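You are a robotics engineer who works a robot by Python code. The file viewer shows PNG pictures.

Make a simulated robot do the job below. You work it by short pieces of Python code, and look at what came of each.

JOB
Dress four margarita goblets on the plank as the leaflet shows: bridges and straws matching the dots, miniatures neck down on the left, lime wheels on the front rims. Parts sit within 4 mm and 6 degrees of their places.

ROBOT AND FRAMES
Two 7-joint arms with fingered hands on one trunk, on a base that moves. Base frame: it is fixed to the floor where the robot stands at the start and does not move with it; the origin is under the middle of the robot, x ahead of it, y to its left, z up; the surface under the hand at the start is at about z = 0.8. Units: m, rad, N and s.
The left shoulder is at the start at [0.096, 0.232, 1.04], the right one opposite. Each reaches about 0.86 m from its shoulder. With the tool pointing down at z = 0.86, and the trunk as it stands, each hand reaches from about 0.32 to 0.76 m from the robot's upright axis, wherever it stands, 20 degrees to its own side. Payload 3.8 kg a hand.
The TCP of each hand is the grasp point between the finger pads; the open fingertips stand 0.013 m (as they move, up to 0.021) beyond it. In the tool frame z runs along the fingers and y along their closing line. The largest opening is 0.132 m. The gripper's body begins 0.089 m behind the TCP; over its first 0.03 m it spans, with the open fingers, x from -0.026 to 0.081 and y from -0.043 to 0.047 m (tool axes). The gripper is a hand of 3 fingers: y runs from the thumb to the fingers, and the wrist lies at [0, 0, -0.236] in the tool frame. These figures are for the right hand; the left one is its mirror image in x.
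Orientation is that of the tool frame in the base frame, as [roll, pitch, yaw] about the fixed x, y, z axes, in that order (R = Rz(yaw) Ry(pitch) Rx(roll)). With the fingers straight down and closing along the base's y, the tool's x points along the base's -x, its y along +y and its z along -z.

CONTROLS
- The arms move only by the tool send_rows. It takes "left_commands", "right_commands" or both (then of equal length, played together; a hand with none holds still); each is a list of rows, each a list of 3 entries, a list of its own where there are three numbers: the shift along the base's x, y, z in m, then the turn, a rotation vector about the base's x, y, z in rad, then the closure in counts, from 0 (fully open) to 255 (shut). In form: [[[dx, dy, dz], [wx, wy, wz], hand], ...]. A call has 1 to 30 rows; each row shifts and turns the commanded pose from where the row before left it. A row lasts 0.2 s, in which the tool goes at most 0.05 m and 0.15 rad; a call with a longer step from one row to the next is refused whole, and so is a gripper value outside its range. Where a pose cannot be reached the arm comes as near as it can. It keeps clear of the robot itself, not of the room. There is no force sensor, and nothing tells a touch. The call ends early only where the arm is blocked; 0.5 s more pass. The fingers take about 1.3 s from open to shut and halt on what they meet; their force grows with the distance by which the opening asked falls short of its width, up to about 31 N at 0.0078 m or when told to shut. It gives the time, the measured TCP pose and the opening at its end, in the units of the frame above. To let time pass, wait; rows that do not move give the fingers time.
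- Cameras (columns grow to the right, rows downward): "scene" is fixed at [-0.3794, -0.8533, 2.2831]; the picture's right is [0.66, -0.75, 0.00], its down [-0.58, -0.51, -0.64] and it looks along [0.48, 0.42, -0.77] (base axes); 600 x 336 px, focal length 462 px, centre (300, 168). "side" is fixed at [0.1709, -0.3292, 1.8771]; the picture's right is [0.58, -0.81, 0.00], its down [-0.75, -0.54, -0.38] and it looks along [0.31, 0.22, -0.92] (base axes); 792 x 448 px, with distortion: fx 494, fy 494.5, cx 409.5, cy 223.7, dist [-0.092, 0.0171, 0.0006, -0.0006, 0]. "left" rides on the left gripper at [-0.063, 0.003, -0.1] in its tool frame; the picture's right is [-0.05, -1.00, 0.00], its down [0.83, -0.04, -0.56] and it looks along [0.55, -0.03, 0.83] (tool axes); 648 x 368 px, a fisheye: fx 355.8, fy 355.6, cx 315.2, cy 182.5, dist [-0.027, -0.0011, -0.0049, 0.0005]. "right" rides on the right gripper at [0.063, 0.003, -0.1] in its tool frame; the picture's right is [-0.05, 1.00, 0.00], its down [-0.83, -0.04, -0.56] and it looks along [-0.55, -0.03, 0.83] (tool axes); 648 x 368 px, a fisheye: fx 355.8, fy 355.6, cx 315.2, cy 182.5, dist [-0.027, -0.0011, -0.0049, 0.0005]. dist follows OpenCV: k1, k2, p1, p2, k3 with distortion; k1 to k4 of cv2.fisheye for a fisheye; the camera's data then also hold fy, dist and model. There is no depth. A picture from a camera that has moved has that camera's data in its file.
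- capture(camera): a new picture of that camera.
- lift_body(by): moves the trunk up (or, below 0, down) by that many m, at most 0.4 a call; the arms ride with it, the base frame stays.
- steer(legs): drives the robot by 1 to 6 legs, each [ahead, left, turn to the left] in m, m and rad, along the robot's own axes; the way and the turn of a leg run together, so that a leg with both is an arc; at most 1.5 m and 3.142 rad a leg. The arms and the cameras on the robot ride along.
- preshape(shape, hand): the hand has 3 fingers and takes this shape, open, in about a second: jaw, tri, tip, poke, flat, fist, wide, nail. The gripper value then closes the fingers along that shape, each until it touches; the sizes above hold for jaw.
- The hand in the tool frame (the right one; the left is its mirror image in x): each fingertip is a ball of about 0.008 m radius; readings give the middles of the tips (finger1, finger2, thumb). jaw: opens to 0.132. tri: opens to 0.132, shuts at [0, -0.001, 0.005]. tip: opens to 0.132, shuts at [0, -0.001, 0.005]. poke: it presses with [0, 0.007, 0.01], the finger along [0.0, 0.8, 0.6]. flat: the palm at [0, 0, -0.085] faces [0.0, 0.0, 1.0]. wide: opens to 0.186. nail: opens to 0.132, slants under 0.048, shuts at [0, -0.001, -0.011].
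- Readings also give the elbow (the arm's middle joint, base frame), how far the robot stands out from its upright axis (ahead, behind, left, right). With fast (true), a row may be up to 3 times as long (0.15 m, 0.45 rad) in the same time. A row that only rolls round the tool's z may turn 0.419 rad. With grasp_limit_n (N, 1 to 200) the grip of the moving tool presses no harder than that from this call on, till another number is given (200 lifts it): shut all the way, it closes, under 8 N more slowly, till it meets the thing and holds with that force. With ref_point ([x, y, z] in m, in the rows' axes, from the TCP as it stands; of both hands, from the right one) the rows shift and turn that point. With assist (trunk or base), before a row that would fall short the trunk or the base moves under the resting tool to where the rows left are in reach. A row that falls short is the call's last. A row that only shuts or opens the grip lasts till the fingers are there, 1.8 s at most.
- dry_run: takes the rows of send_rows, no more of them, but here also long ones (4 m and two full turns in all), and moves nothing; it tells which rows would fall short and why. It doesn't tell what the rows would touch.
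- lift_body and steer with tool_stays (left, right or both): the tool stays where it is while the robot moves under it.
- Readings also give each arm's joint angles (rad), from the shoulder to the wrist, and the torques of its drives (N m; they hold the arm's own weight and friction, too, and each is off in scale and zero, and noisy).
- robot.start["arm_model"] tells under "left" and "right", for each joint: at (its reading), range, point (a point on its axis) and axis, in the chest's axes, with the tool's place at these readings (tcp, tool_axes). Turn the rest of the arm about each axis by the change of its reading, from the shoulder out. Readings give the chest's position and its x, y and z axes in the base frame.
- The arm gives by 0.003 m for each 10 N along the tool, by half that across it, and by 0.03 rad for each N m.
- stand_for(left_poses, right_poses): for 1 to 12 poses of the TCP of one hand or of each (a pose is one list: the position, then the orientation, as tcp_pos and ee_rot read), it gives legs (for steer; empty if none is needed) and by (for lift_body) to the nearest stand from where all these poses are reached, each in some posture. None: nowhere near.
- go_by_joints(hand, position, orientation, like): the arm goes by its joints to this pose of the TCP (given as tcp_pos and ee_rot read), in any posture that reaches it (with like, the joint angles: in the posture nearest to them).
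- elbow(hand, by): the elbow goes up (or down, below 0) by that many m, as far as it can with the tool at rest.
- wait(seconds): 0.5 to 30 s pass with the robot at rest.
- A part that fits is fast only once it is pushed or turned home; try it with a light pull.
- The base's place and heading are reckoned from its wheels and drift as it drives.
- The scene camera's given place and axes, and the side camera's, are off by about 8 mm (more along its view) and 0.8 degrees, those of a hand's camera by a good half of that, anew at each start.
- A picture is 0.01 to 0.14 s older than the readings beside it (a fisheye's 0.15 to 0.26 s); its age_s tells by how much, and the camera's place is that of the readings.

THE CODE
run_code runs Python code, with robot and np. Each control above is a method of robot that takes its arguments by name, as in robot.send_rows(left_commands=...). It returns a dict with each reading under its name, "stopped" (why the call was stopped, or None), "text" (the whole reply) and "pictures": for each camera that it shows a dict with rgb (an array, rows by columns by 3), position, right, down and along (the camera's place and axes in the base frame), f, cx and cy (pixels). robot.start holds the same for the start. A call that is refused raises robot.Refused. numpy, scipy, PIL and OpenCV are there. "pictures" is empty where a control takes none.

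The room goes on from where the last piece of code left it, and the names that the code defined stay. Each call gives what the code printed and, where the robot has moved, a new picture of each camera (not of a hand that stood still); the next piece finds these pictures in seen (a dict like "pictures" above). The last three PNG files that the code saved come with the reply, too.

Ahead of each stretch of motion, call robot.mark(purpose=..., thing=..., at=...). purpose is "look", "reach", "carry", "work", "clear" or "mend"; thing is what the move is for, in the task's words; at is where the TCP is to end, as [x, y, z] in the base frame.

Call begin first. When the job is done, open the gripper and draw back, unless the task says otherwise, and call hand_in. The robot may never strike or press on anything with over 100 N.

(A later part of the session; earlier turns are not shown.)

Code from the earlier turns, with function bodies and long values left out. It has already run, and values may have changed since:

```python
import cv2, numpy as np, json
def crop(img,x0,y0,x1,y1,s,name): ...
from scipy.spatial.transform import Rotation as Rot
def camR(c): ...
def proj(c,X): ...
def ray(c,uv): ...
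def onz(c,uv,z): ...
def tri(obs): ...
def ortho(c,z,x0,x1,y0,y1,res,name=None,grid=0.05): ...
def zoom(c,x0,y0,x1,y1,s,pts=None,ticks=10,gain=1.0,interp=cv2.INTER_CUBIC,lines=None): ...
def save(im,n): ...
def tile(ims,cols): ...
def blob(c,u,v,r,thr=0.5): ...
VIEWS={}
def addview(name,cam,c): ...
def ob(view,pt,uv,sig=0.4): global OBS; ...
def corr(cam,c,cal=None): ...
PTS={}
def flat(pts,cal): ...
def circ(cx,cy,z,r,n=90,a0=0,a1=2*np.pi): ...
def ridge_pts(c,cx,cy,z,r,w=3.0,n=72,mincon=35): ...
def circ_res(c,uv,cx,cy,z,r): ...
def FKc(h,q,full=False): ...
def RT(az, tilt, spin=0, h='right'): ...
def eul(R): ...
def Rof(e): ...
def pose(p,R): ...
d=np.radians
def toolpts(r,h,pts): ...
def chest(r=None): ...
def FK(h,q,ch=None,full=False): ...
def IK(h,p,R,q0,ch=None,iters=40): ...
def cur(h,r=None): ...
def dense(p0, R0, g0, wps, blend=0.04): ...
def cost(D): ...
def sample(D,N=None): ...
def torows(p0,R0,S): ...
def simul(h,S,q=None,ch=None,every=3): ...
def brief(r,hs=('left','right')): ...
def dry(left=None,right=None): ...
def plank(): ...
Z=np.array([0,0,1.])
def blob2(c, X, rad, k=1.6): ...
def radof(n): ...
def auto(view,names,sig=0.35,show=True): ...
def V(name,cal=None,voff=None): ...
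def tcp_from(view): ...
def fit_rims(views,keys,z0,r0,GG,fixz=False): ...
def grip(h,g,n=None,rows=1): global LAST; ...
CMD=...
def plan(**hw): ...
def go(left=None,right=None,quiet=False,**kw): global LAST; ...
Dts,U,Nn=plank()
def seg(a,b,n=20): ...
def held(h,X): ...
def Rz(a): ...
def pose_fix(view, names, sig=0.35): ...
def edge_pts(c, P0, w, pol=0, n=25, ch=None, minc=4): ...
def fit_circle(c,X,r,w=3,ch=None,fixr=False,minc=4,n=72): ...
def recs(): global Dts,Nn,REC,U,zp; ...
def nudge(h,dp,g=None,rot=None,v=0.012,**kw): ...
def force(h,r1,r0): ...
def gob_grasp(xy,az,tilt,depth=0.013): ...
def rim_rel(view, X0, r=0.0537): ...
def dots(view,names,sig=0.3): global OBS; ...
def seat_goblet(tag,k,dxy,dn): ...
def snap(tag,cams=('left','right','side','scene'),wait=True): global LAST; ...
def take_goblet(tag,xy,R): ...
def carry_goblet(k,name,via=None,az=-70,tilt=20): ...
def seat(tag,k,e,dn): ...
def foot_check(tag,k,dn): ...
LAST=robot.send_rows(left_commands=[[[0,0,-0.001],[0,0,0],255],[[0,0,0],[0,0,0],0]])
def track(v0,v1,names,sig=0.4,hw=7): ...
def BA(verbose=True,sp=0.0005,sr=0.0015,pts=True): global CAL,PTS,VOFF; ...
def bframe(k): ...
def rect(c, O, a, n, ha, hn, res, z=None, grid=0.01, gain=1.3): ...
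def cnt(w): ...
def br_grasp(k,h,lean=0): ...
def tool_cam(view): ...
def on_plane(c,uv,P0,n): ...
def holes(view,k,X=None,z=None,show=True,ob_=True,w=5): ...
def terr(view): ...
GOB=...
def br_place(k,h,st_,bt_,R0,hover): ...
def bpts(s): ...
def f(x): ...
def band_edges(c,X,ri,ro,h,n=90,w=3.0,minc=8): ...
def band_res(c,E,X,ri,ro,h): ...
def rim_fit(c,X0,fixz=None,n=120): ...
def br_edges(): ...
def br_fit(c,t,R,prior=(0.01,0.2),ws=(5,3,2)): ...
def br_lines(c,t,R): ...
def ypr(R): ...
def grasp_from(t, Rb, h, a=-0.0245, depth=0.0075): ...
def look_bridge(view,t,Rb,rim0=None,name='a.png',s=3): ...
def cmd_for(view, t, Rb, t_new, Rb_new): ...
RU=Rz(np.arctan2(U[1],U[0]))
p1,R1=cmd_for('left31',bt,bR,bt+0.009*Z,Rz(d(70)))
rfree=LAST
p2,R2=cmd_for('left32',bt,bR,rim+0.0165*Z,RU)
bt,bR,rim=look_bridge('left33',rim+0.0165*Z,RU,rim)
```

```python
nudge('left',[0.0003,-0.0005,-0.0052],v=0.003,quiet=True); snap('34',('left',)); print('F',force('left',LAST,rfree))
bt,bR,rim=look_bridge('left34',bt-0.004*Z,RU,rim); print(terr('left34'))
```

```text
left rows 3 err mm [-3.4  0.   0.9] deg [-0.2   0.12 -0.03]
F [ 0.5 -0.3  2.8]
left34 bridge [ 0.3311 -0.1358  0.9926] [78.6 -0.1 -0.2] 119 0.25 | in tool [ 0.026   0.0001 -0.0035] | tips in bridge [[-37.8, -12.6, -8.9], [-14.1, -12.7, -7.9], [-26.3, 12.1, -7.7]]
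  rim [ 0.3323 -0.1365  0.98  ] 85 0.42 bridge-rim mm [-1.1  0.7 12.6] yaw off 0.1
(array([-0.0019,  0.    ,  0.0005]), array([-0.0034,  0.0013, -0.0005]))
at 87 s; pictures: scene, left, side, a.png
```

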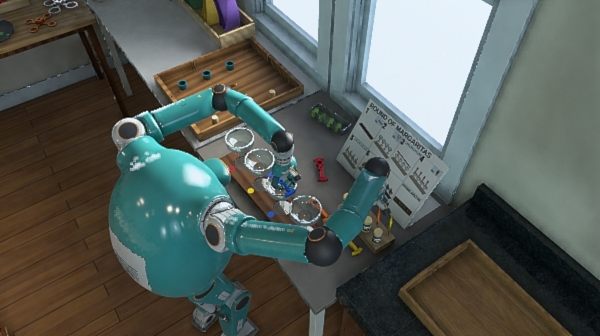

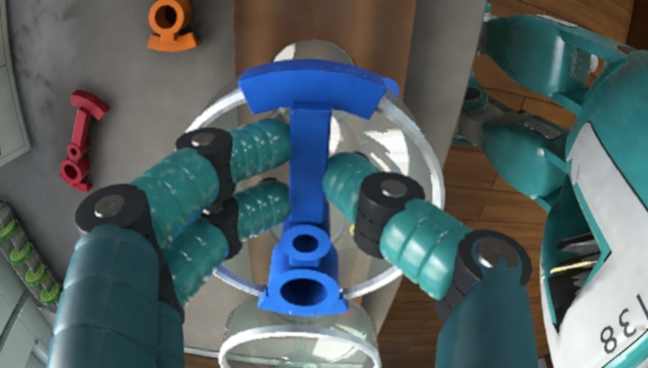

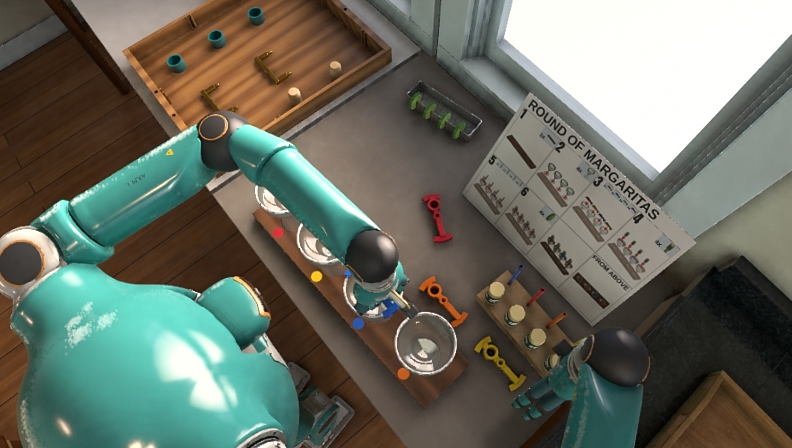

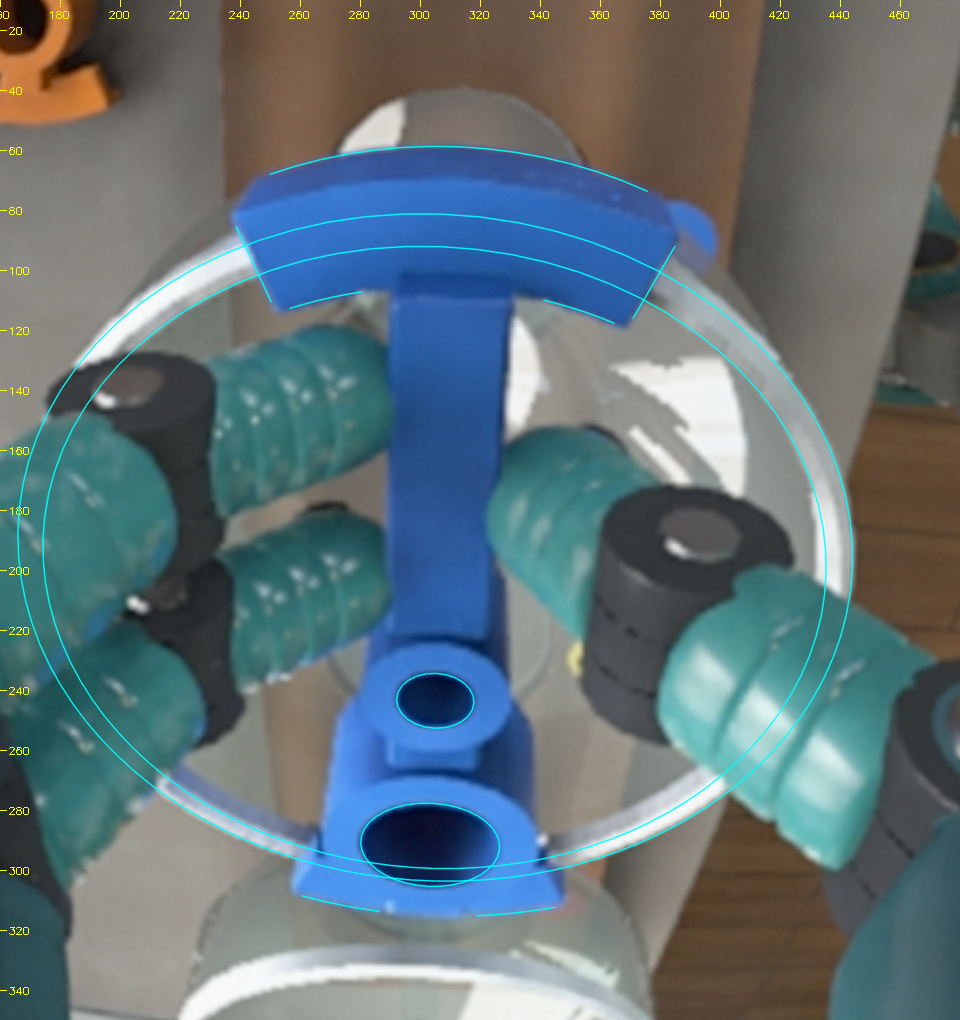

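```python
robot.mark(purpose='work',thing='blue bridge',at=[float(x) for x in CMD['left'][0]-0.002*Z])
nudge('left',[0.0005,0,-0.002],quiet=True); snap('35',('left',)); print('F',force('left',LAST,rfree))
bt,bR,rim=look_bridge('left35',bt,RU,rim)
nudge('left',[0.0005,0,0.007],v=0.004,quiet=True); snap('36',('left',)); print('F',force('left',LAST,rfree))
bt,bR,rim=look_bridge('left36',bt+0.002*Z,RU,rim)
```

```text
left rows 1 err mm [-3.7  0.1  2.8] deg [-0.2   0.12 -0.03]
F [-0.5 -0.7  5.7]
left35 bridge [ 0.3314 -0.1356  0.9925] [78.7 -0.1 -0.2] 119 0.24 | in tool [ 0.0259  0.     -0.0037] | tips in bridge [[-37.7, -12.7, -9.2], [-14.0, -12.8, -8.1], [-26.2, 12.0, -8.0]]
  rim [ 0.3325 -0.1364  0.9798] 79 0.48 bridge-rim mm [-1.1  0.8 12.7] yaw off 0.2
left rows 3 err mm [-2.3  0.8 -0.5] deg [-0.08  0.1  -0.03]
F [ 0.8 -0.  -0.9]
left36 bridge [ 0.3314 -0.1355  0.9945] [79.4  0.8  5.5] 45 0.56 | in tool [ 0.0246 -0.0009  0.0007] | tips in bridge [[-36.5, -13.5, -4.1], [-12.8, -13.8, -2.5], [-24.7, 11.0, -5.0]]
  rim [ 0.3323 -0.1364  0.9822] 88 0.45 bridge-rim mm [-0.9  0.8 12.3] yaw off 0.9
at 90 s; pictures: scene, left, side, a.png
```

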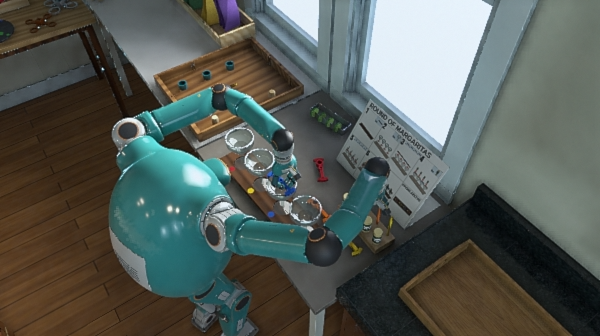

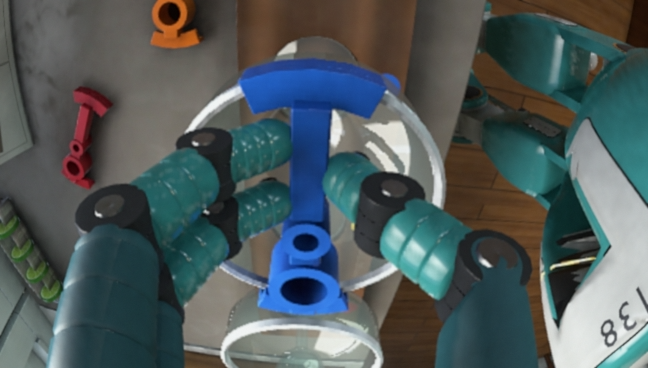

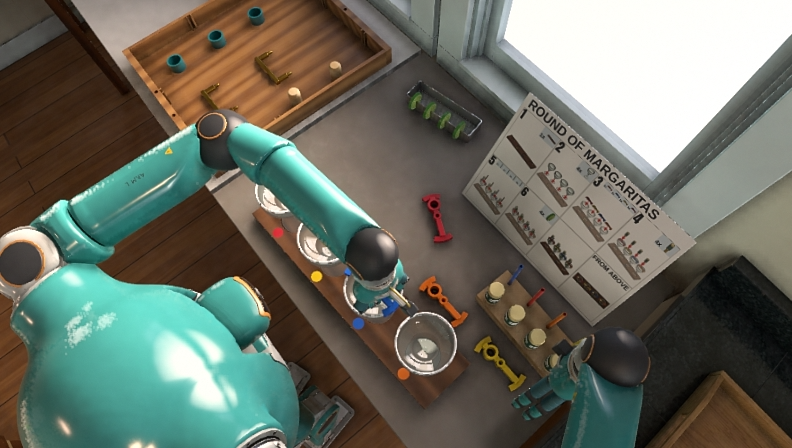

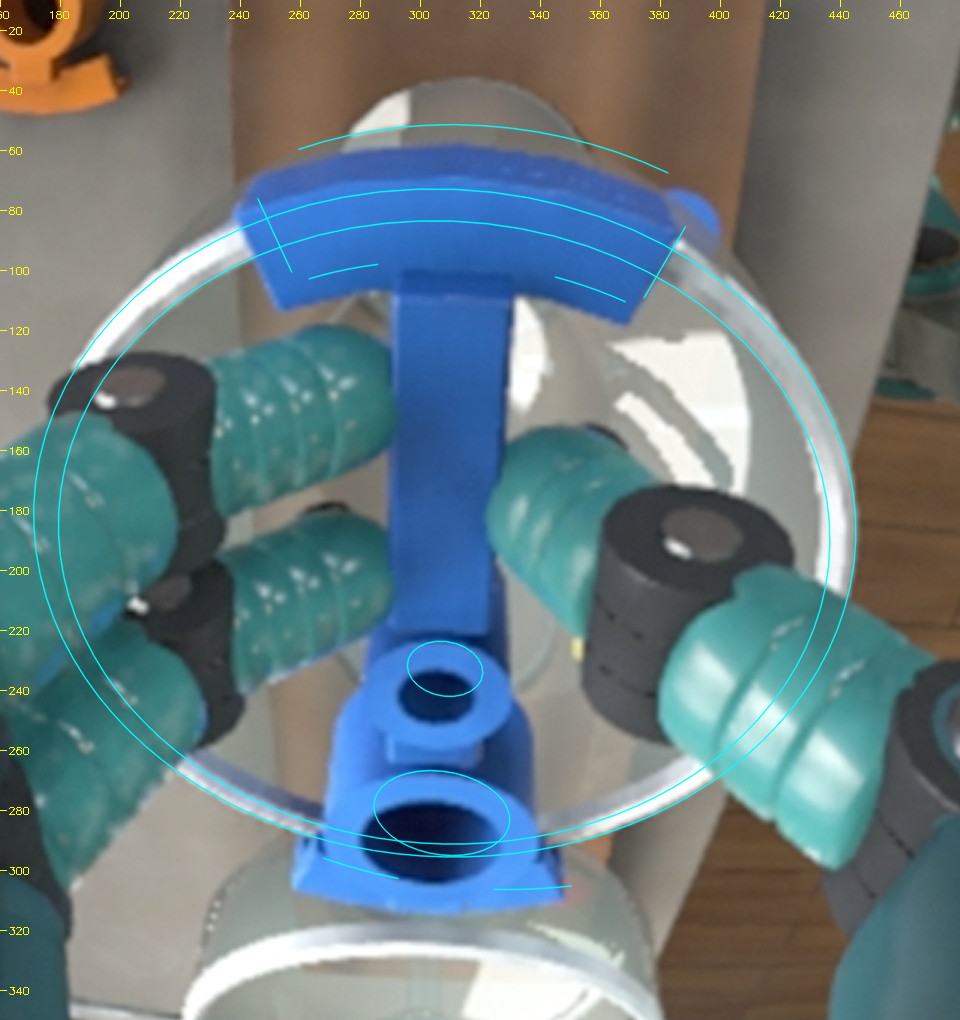

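```python
nudge('left',[0.0003,-0.0004,-0.0046],v=0.003,quiet=True)
robot.mark(purpose='clear',thing='blue bridge',at=[float(x) for x in CMD['left'][0]+0.05*Z])
grip('left',cnt(0.023)); snap('37',('left',))
bt,bR,rim=look_bridge('left37',np.array([0.3316,-0.136,0.9926]),RU,rim)
BR={'B':(bt,bR)}
print([ (nm,on_plane(tool_cam('left37'),np.array(uv,float),[x,0,0],np.array([1.,0,0]))) for nm,uv,x in [('thumb mid',(515,254),-0.011)]])
c=V('left15'); s_,a_,n_=bframe('R')
save(tile([zoom(c,10,0,130,110,7,lines=[proj(c,seg(s_-0.045*a_-0.00615*n_-h*Z,s_-0.012*a_-0.00615*n_-h*Z)) for h in hs__]) for hs__ in ([],[0.0015,0.0095,0.0125])],2),'b.png')
```

```text
left rows 3 err mm [-2.9  0.4 -0.2] deg [-0.08  0.1  -0.03]
t 91.6 stopped None chest [-0.0129, -0.0011, 1.1797] base [-0.0019, 0.0017, -0.0]
left [0.3262, -0.161, 0.9884] [3.129, -0.012, 1.368] open 0.0217 tips [[-0.0116, 0.0191, 0.0058], [0.0117, 0.0188, 0.0052], [0.0001, -0.0203, 0.004]] 
   q [1.85, 0.152, -1.255, 1.494, -1.515, 1.592, -1.627] tq [13.6, 4.75, 5.61, 0.52, 0.05, 0.07, -0.07] elb [0.337, 0.1364, 1.2211]
left37 bridge [ 0.3322 -0.1365  0.9925] [78.4 -0.2 -0.3] 118 0.28 | in tool [ 0.026   0.0001 -0.0033] | tips in bridge [[-37.6, -18.9, -9.2], [-14.3, -18.7, -8.4], [-25.8, 20.4, -7.7]]
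  rim [ 0.3318 -0.1368  0.98  ] 71 0.36 bridge-rim mm [ 0.4  0.3 12.5] yaw off -0.1
[('thumb mid', array([-0.011 , -0.0494, -0.045 ]))]
at 92 s; pictures: scene, left, side, a.png, b.png
```

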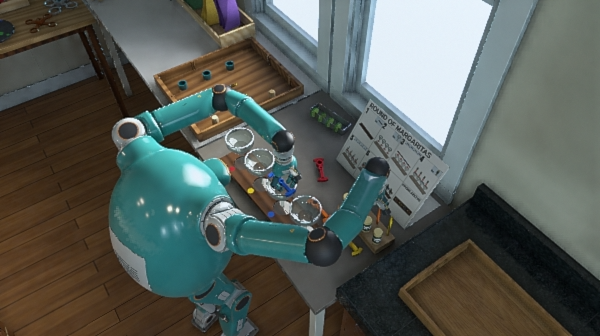

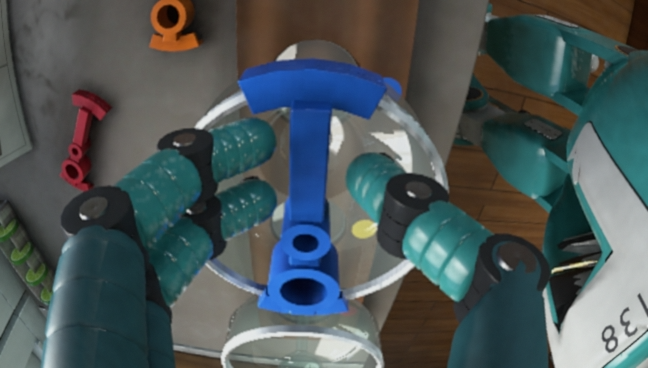

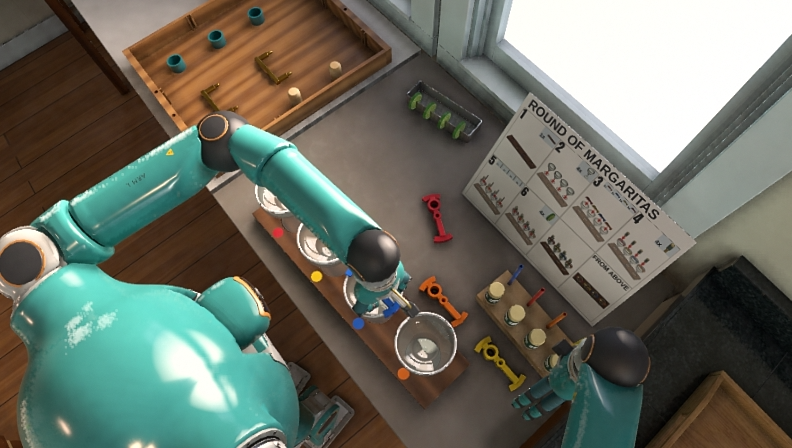

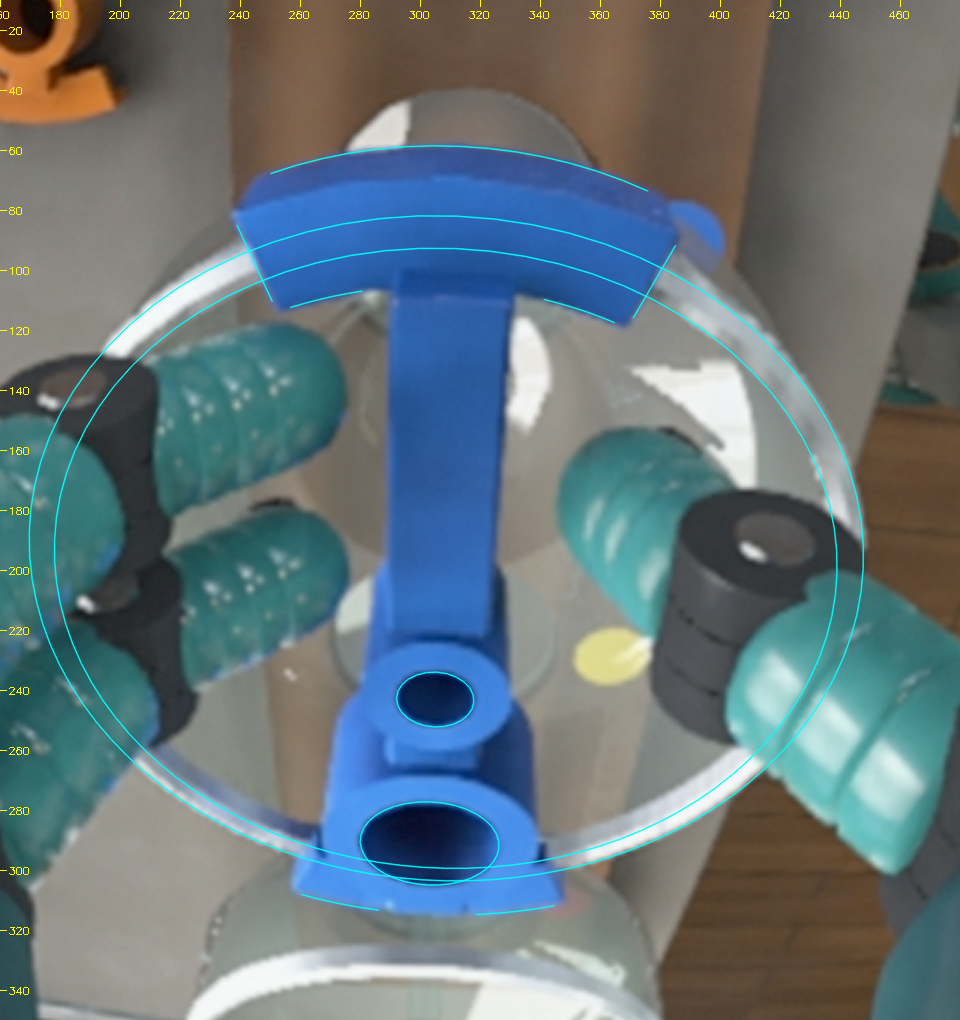

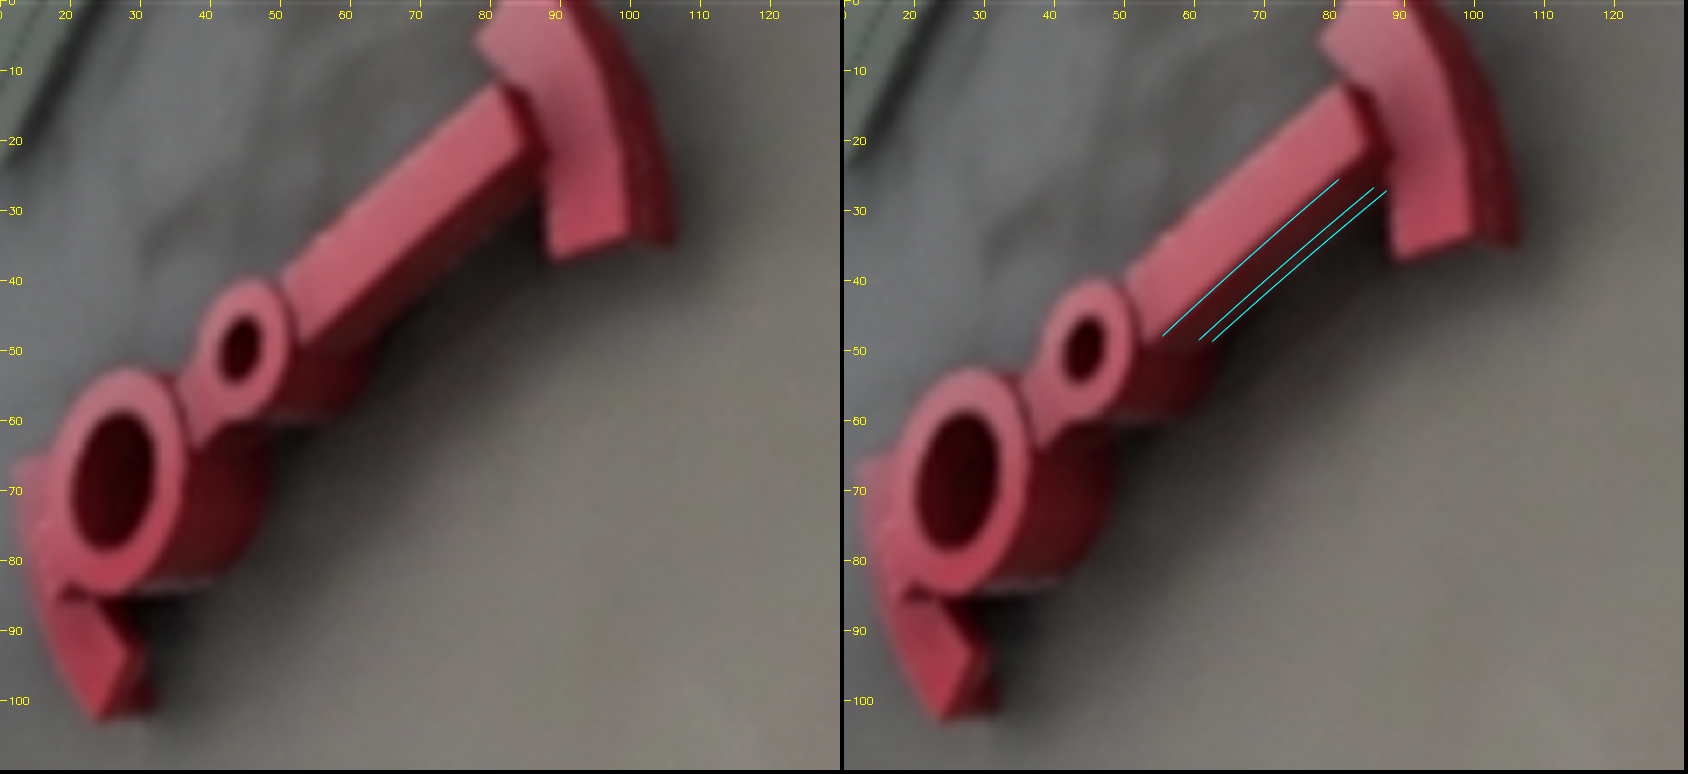

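```python
def bpose(k):
    s,a,n=bframe(k); return s-0.0005*Z,Rz(np.arctan2(a[1],a[0]))
def grasp_from(t,Rb,h,a=-0.025,depth=0.008,pitch=0,lean=0):
    # pitch>0: wrist toward the long-bar end; lean>0: wrist toward the robot (bridge +y)
    x=Rb[:,0] if h=='left' else -Rb[:,0]; z=-Rb[:,2]; R=np.stack([x,np.cross(z,x),z],1)
    R=Rot.from_rotvec(-d(pitch)*Rb[:,1]).as_matrix()@Rot.from_rotvec(-d(lean)*Rb[:,0]).as_matrix()@R
    return t+Rb@np.array([a,0,-depth])-R@np.array([0,-0.0003,0.005]),R
yt,yR=bpose('Y'); pG,RG=grasp_from(yt,yR,'right',pitch=7,lean=4); print('wrist dir',-RG[:,2],'a',yR[:,0],'y',yR[:,1])
p0=CMD['left'][0]
wl=[dict(p=p0+0.025*Z,v=0.015,b=0.008),dict(p=p0+0.08*Z+[0.01,0.02,0],v=0.04,b=0.04),dict(p=[0.50,0.36,1.12],R=RT(d(-20),d(30),0,'left'))]
wr=[dict(p=pG+0.12*Z,R=RG,g=cnt(0.024),b=0.03),dict(p=pG+0.06*Z)]
SS=dry(left=wl,right=wr); simul('right',SS['right'],every=5)
robot.mark(purpose='reach',thing='yellow bridge',at=[float(x) for x in pG])
go(left=wl,right=wr); snap('38')
yt,yR,_=look_bridge('right38',yt,yR); print(terr('right38'))
```

```text
wrist dir [-0.0981 -0.1001  0.9901] a [0.252  0.9677 0.    ] y [-0.9677  0.252   0.    ]
16 rows; every row is in reach
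left fingertips at the last pose, as now bent (base frame): [[0.517, 0.374, 1.121], [0.498, 0.382, 1.109], [0.494, 0.342, 1.116]]
right fingertips at the last pose, as now bent (base frame): [[0.302, -0.428, 0.871], [0.308, -0.405, 0.874], [0.448, -0.456, 0.884]]
right 0 err 0.000 [ 0.37  -0.478  1.055] q [-0.38  2.07  0.48  1.71 -1.11  1.42  0.5 ] elb [ 0.08 -0.52  1.32] wr [ 0.37 -0.48  1.29]
right 5 err 0.000 [ 0.373 -0.461  1.007] q [-0.47  2.07  0.46  1.79 -1.12  1.23  0.53] elb [ 0.08 -0.53  1.32] wr [ 0.36 -0.47  1.24]
right 10 err 0.000 [ 0.377 -0.443  0.958] q [-0.6   2.12  0.43  1.84 -1.11  0.99  0.54] elb [ 0.09 -0.52  1.32] wr [ 0.36 -0.46  1.19]
right 15 err 0.000 [ 0.378 -0.437  0.882] q [-0.88  2.26  0.44  1.81 -1.05  0.68  0.49] elb [ 0.13 -0.5   1.31] wr [ 0.35 -0.46  1.12]
left rows 16 err mm [-1.3  3.  -0.7] deg [-0.28 -0.11 -0.16]
right rows 16 err mm [-1.2  1.5 -0.6] deg [ 0.27 -0.06  0.09]
t 95.8 stopped None chest [-0.0109, 0.0004, 1.1777] base [-0.0019, 0.0017, -0.0]
left [0.4987, 0.363, 1.1193] [-3.137, 0.527, 2.792] open 0.0219 tips [[-0.0116, 0.0191, 0.0058], [0.0117, 0.0188, 0.0052], [0.0001, -0.0203, 0.004]] 
   q [1.333, 1.688, -0.869, 1.869, -1.393, 1.229, -1.34] tq [9.72, 6.32, 5.65, -0.32, -0.14, -0.34, -0.12] elb [0.1271, 0.5363, 1.2609]
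right [0.3764, -0.4357, 0.8818] [-3.072, 0.127, -1.824] open 0.0232 tips [[0.0115, 0.0194, 0.0046], [-0.0122, 0.0192, 0.0048], [-0.0007, -0.0195, 0.0041]] 
   q [-0.843, 2.251, 0.41, 1.829, -1.044, 0.679, 0.49] tq [8.8, 3.46, 4.02, -1.65, -0.06, -0.05, 0.05] elb [0.1306, -0.504, 1.3132]
right38 bridge [ 0.3841 -0.4114  0.8247] [75.7 -0.1 -0.3] 118 0.19 | in tool [-0.0196  0.0026  0.0613] | tips in bridge [[-37.6, 20.7, 51.3], [-14.0, 20.3, 54.0], [-27.0, -19.7, 56.4]]
(array([-0.0021, -0.    ,  0.0007]), array([ 0.0033, -0.0003, -0.0017]))
at 96 s; pictures: scene, right, left, side, a.png
```

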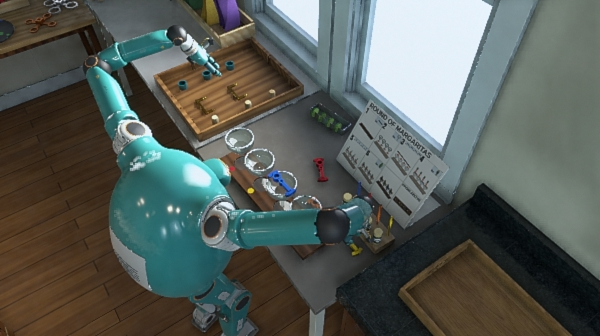

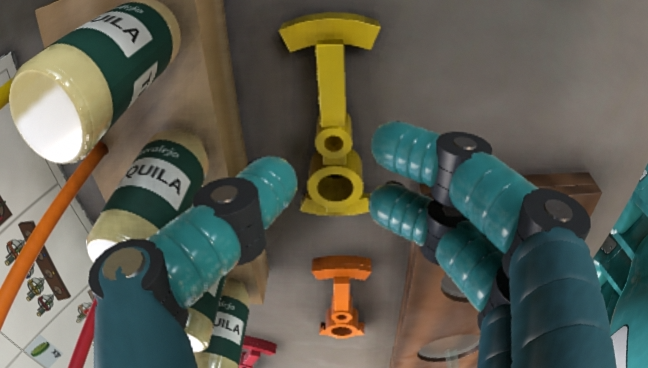

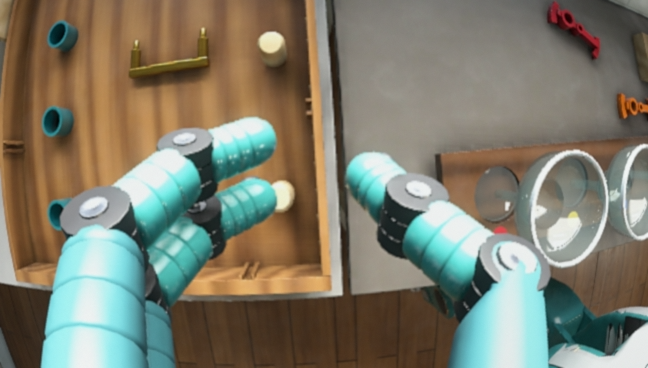

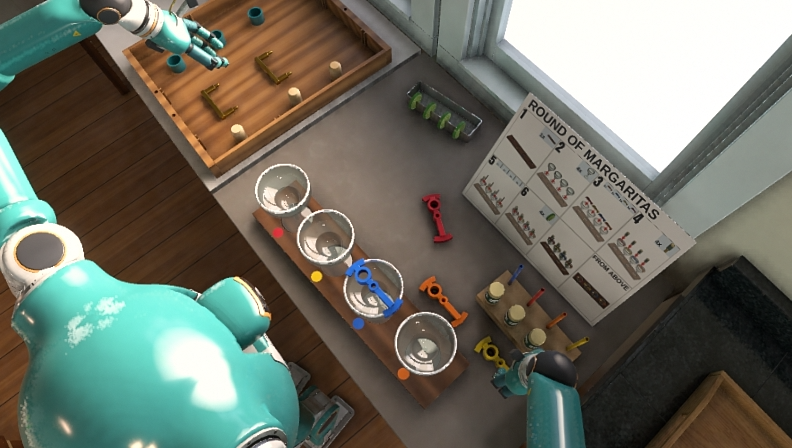

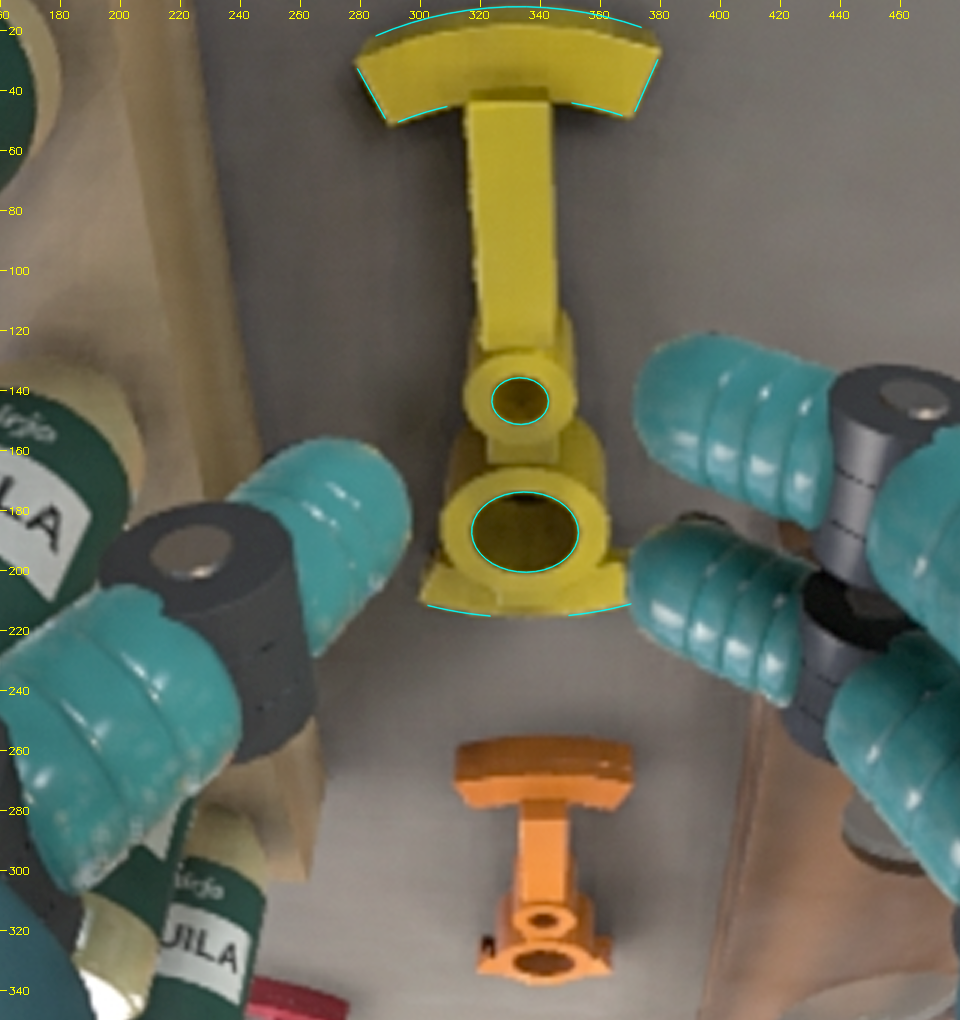

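```python
kn=on_plane(tool_cam('right38'),np.array((121,263.)),[0.011,0,0],np.array([1.,0,0])); print('knuckle',kn)
pG,RG=grasp_from(yt,yR,'right',pitch=7,lean=4)
pts=np.array([pG+RG@np.array([x,kn[1]-0.010,kn[2]]) for x in(-0.011,0,0.011)])
for m in('m3','m4'): print(m,np.linalg.norm(pts[:,:2]-PTS[m][:2],axis=1)-0.0165)
e,er=terr('right38')
go(right=[dict(p=pG-e+0.02*Z,R=Rot.from_rotvec(-0.5*er).as_matrix()@RG,v=0.02,b=0.01),dict(p=pG-e,v=0.012)],quiet=True); snap('39',('right',))
yt,yR,_=look_bridge('right39',yt,yR); print(terr('right39'))
```

```text
knuckle [ 0.011  -0.0474 -0.0483]
m3 [0.0058 0.0129 0.0219]
m4 [0.0352 0.025  0.0154]
right rows 5 err mm [-2.8 -0.1 -1.5] deg [ 0.26 -0.28 -0.46]
right39 bridge [ 0.3836 -0.41    0.825 ] [75.7 -0.2  0.1] 119 0.23 | in tool [-0.0273 -0.0005 -0.0023] | tips in bridge [[-37.4, 19.5, -13.2], [-13.8, 19.2, -10.5], [-26.8, -20.7, -7.4]]
(array([-0.0027,  0.0003, -0.0016]), array([ 0.0029, -0.0041, -0.0068]))
at 98 s; pictures: scene, right, side, a.png
```

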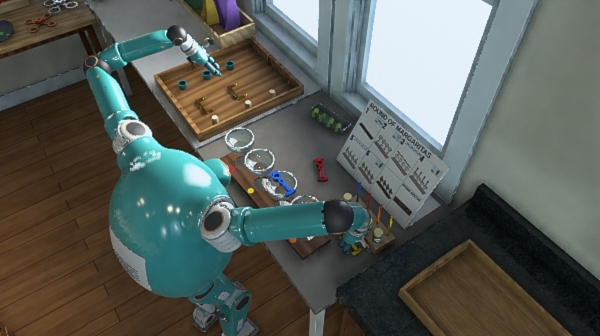

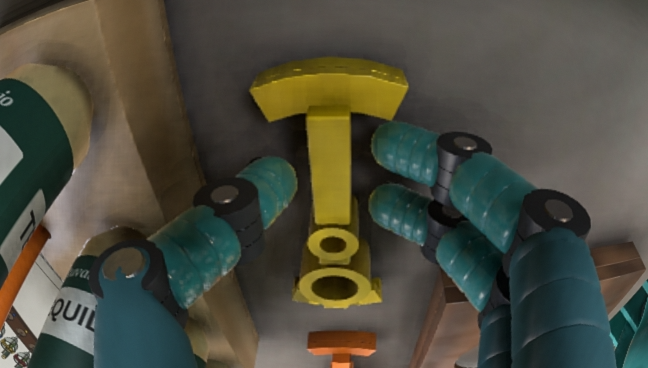

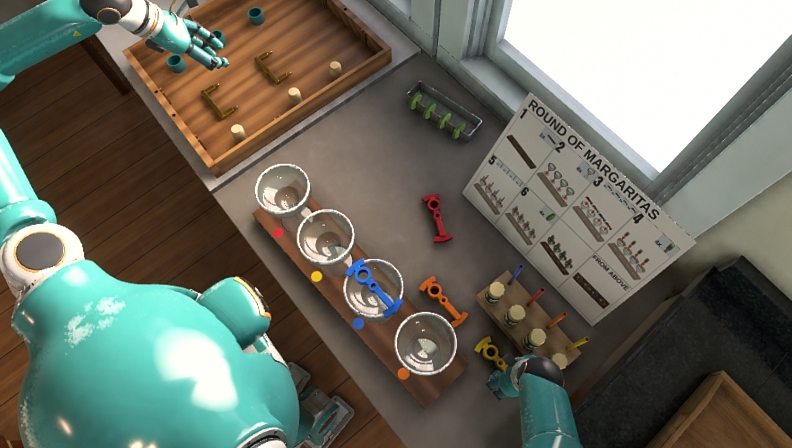

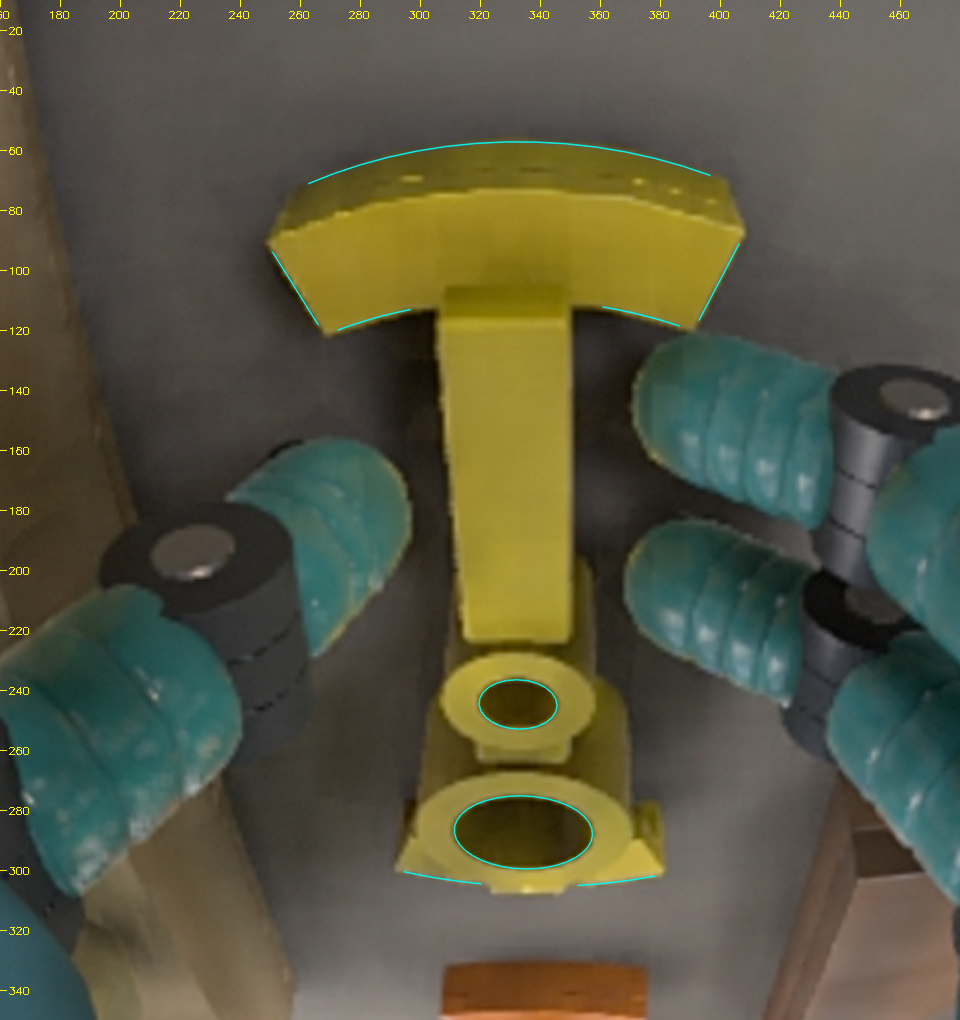

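```python
nudge('right',[0,0,0.0017],quiet=True)
grip('right',255,6); snap('40',('right',))
print(LAST['right_opening'])
yt,yR,_=look_bridge('right40',yt,yR); print(terr('right40'))
```

```text
right rows 1 err mm [-1.9 -0.1  0.3] deg [ 0.16 -0.43 -0.31]
t 100.0 stopped None chest [-0.011, 0.0005, 1.1777] base [-0.0019, 0.0017, -0.0]
right [0.377, -0.4362, 0.8227] [-3.061, 0.128, -1.826] open 0.0099 tips [[0.0123, 0.0124, 0.0047], [-0.0126, 0.0131, 0.0051], [0.0001, -0.0118, 0.0044]] 
   q [-1.101, 2.375, 0.468, 1.756, -0.974, 0.473, 0.433] tq [9.06, 0.45, 3.23, -1.73, 0.01, -0.01, 0.0] elb [0.1688, -0.4877, 1.2931]
0.0094
right40 bridge [ 0.3834 -0.4101  0.8253] [75.2 -0.2 -1.4] 119 0.23 | in tool [-0.0271  0.0009 -0.0007] | tips in bridge [[-38.3, 11.2, -10.8], [-13.6, 11.9, -8.2], [-26.6, -13.8, -7.3]]
(array([-0.0017, -0.0001, -0.0013]), array([ 0.0025, -0.0045, -0.0064]))
at 101 s; pictures: scene, right, side, a.png
```

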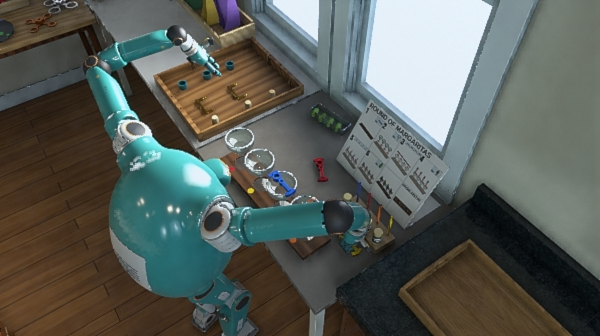

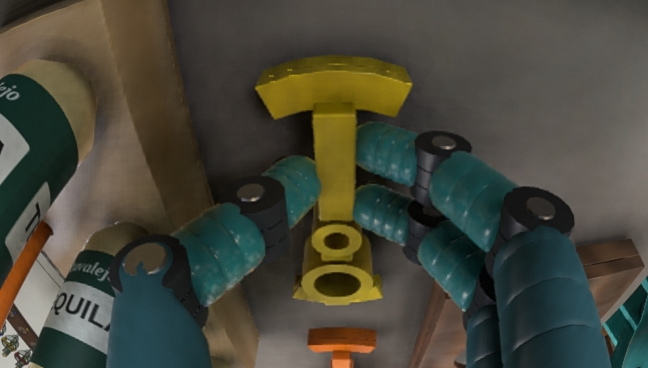

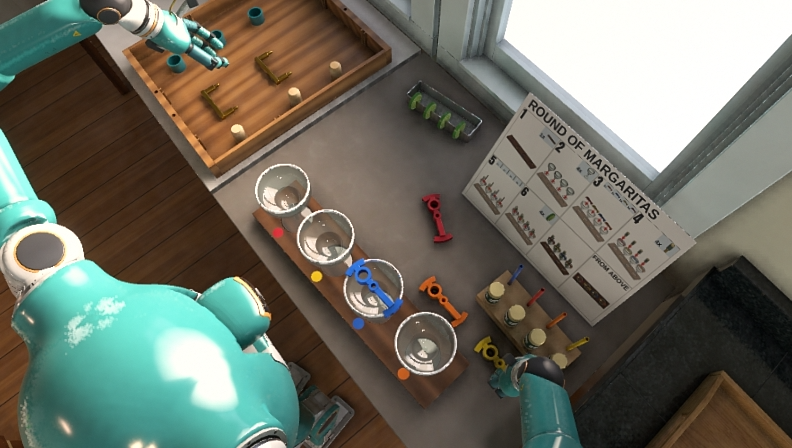

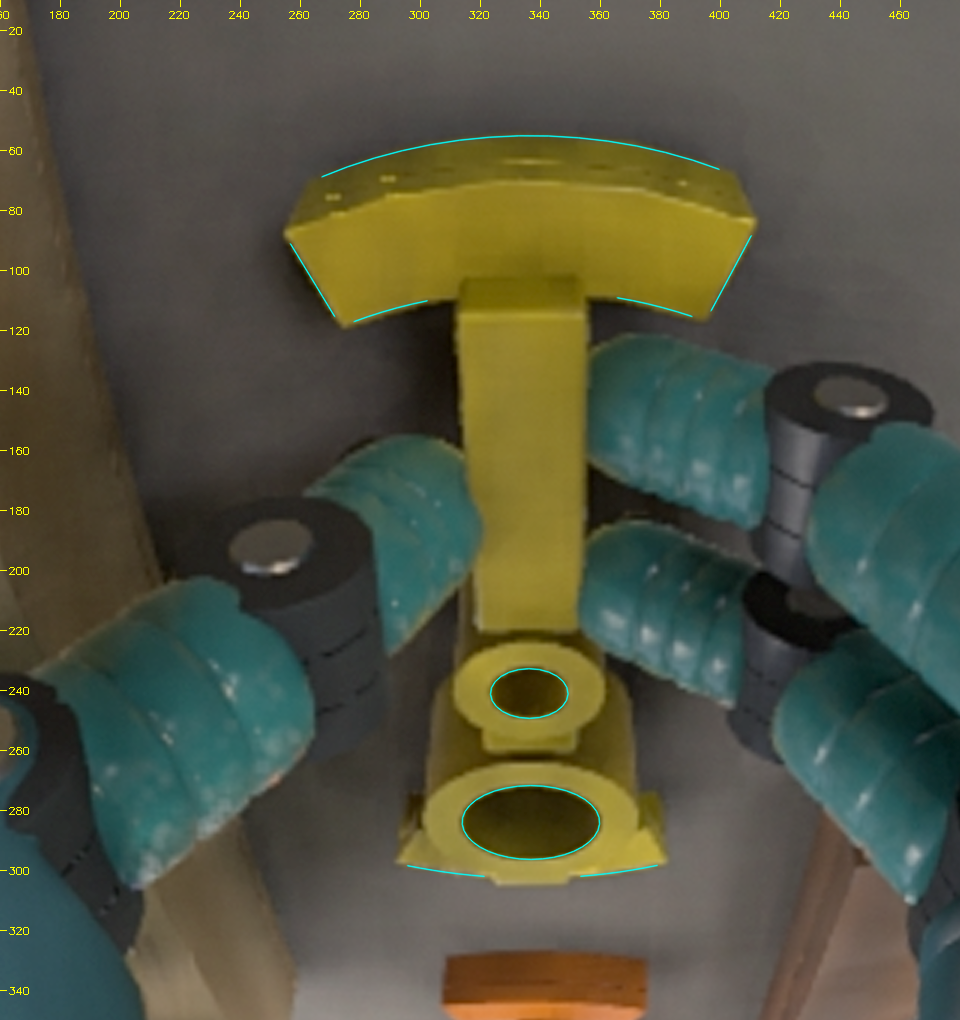

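```python
def inhand(view,t,Rb): p,R=tcp_from(view); return R.T@(t-p),R.T@Rb
def outhand(view,ih): p,R=tcp_from(view); return p+R@ih[0],R@ih[1]
IH=inhand('right40',yt,yR)
tgt=np.array([*GOB['Y'],0.9805+0.027]); pP,RP=cmd_for('right40',yt,yR,tgt,RU)
robot.mark(purpose='carry',thing='yellow bridge',at=[float(x) for x in pP-0.0145*Z])
p0=CMD['right'][0]
go(right=[dict(p=p0+0.03*Z,v=0.015,b=0.01),dict(p=p0+0.10*Z,v=0.04)],quiet=True); snap('41',('right',)); print(LAST['right_opening'])
yt,yR,_=look_bridge('right41',*outhand('right41',IH))
```

```text
right rows 5 err mm [ 0.3 -1.2 -0.1] deg [ 0.24 -0.34 -0.41]
0.0092
right41 bridge [ 0.3844 -0.4101  0.9274] [75.2  0.3 -3.4] 119 0.21 | in tool [-0.027   0.0012 -0.0004] | tips in bridge [[-38.2, 11.2, -10.5], [-13.5, 11.9, -7.6], [-26.3, -13.5, -7.8]]
at 102 s; pictures: scene, right, side, a.png
```

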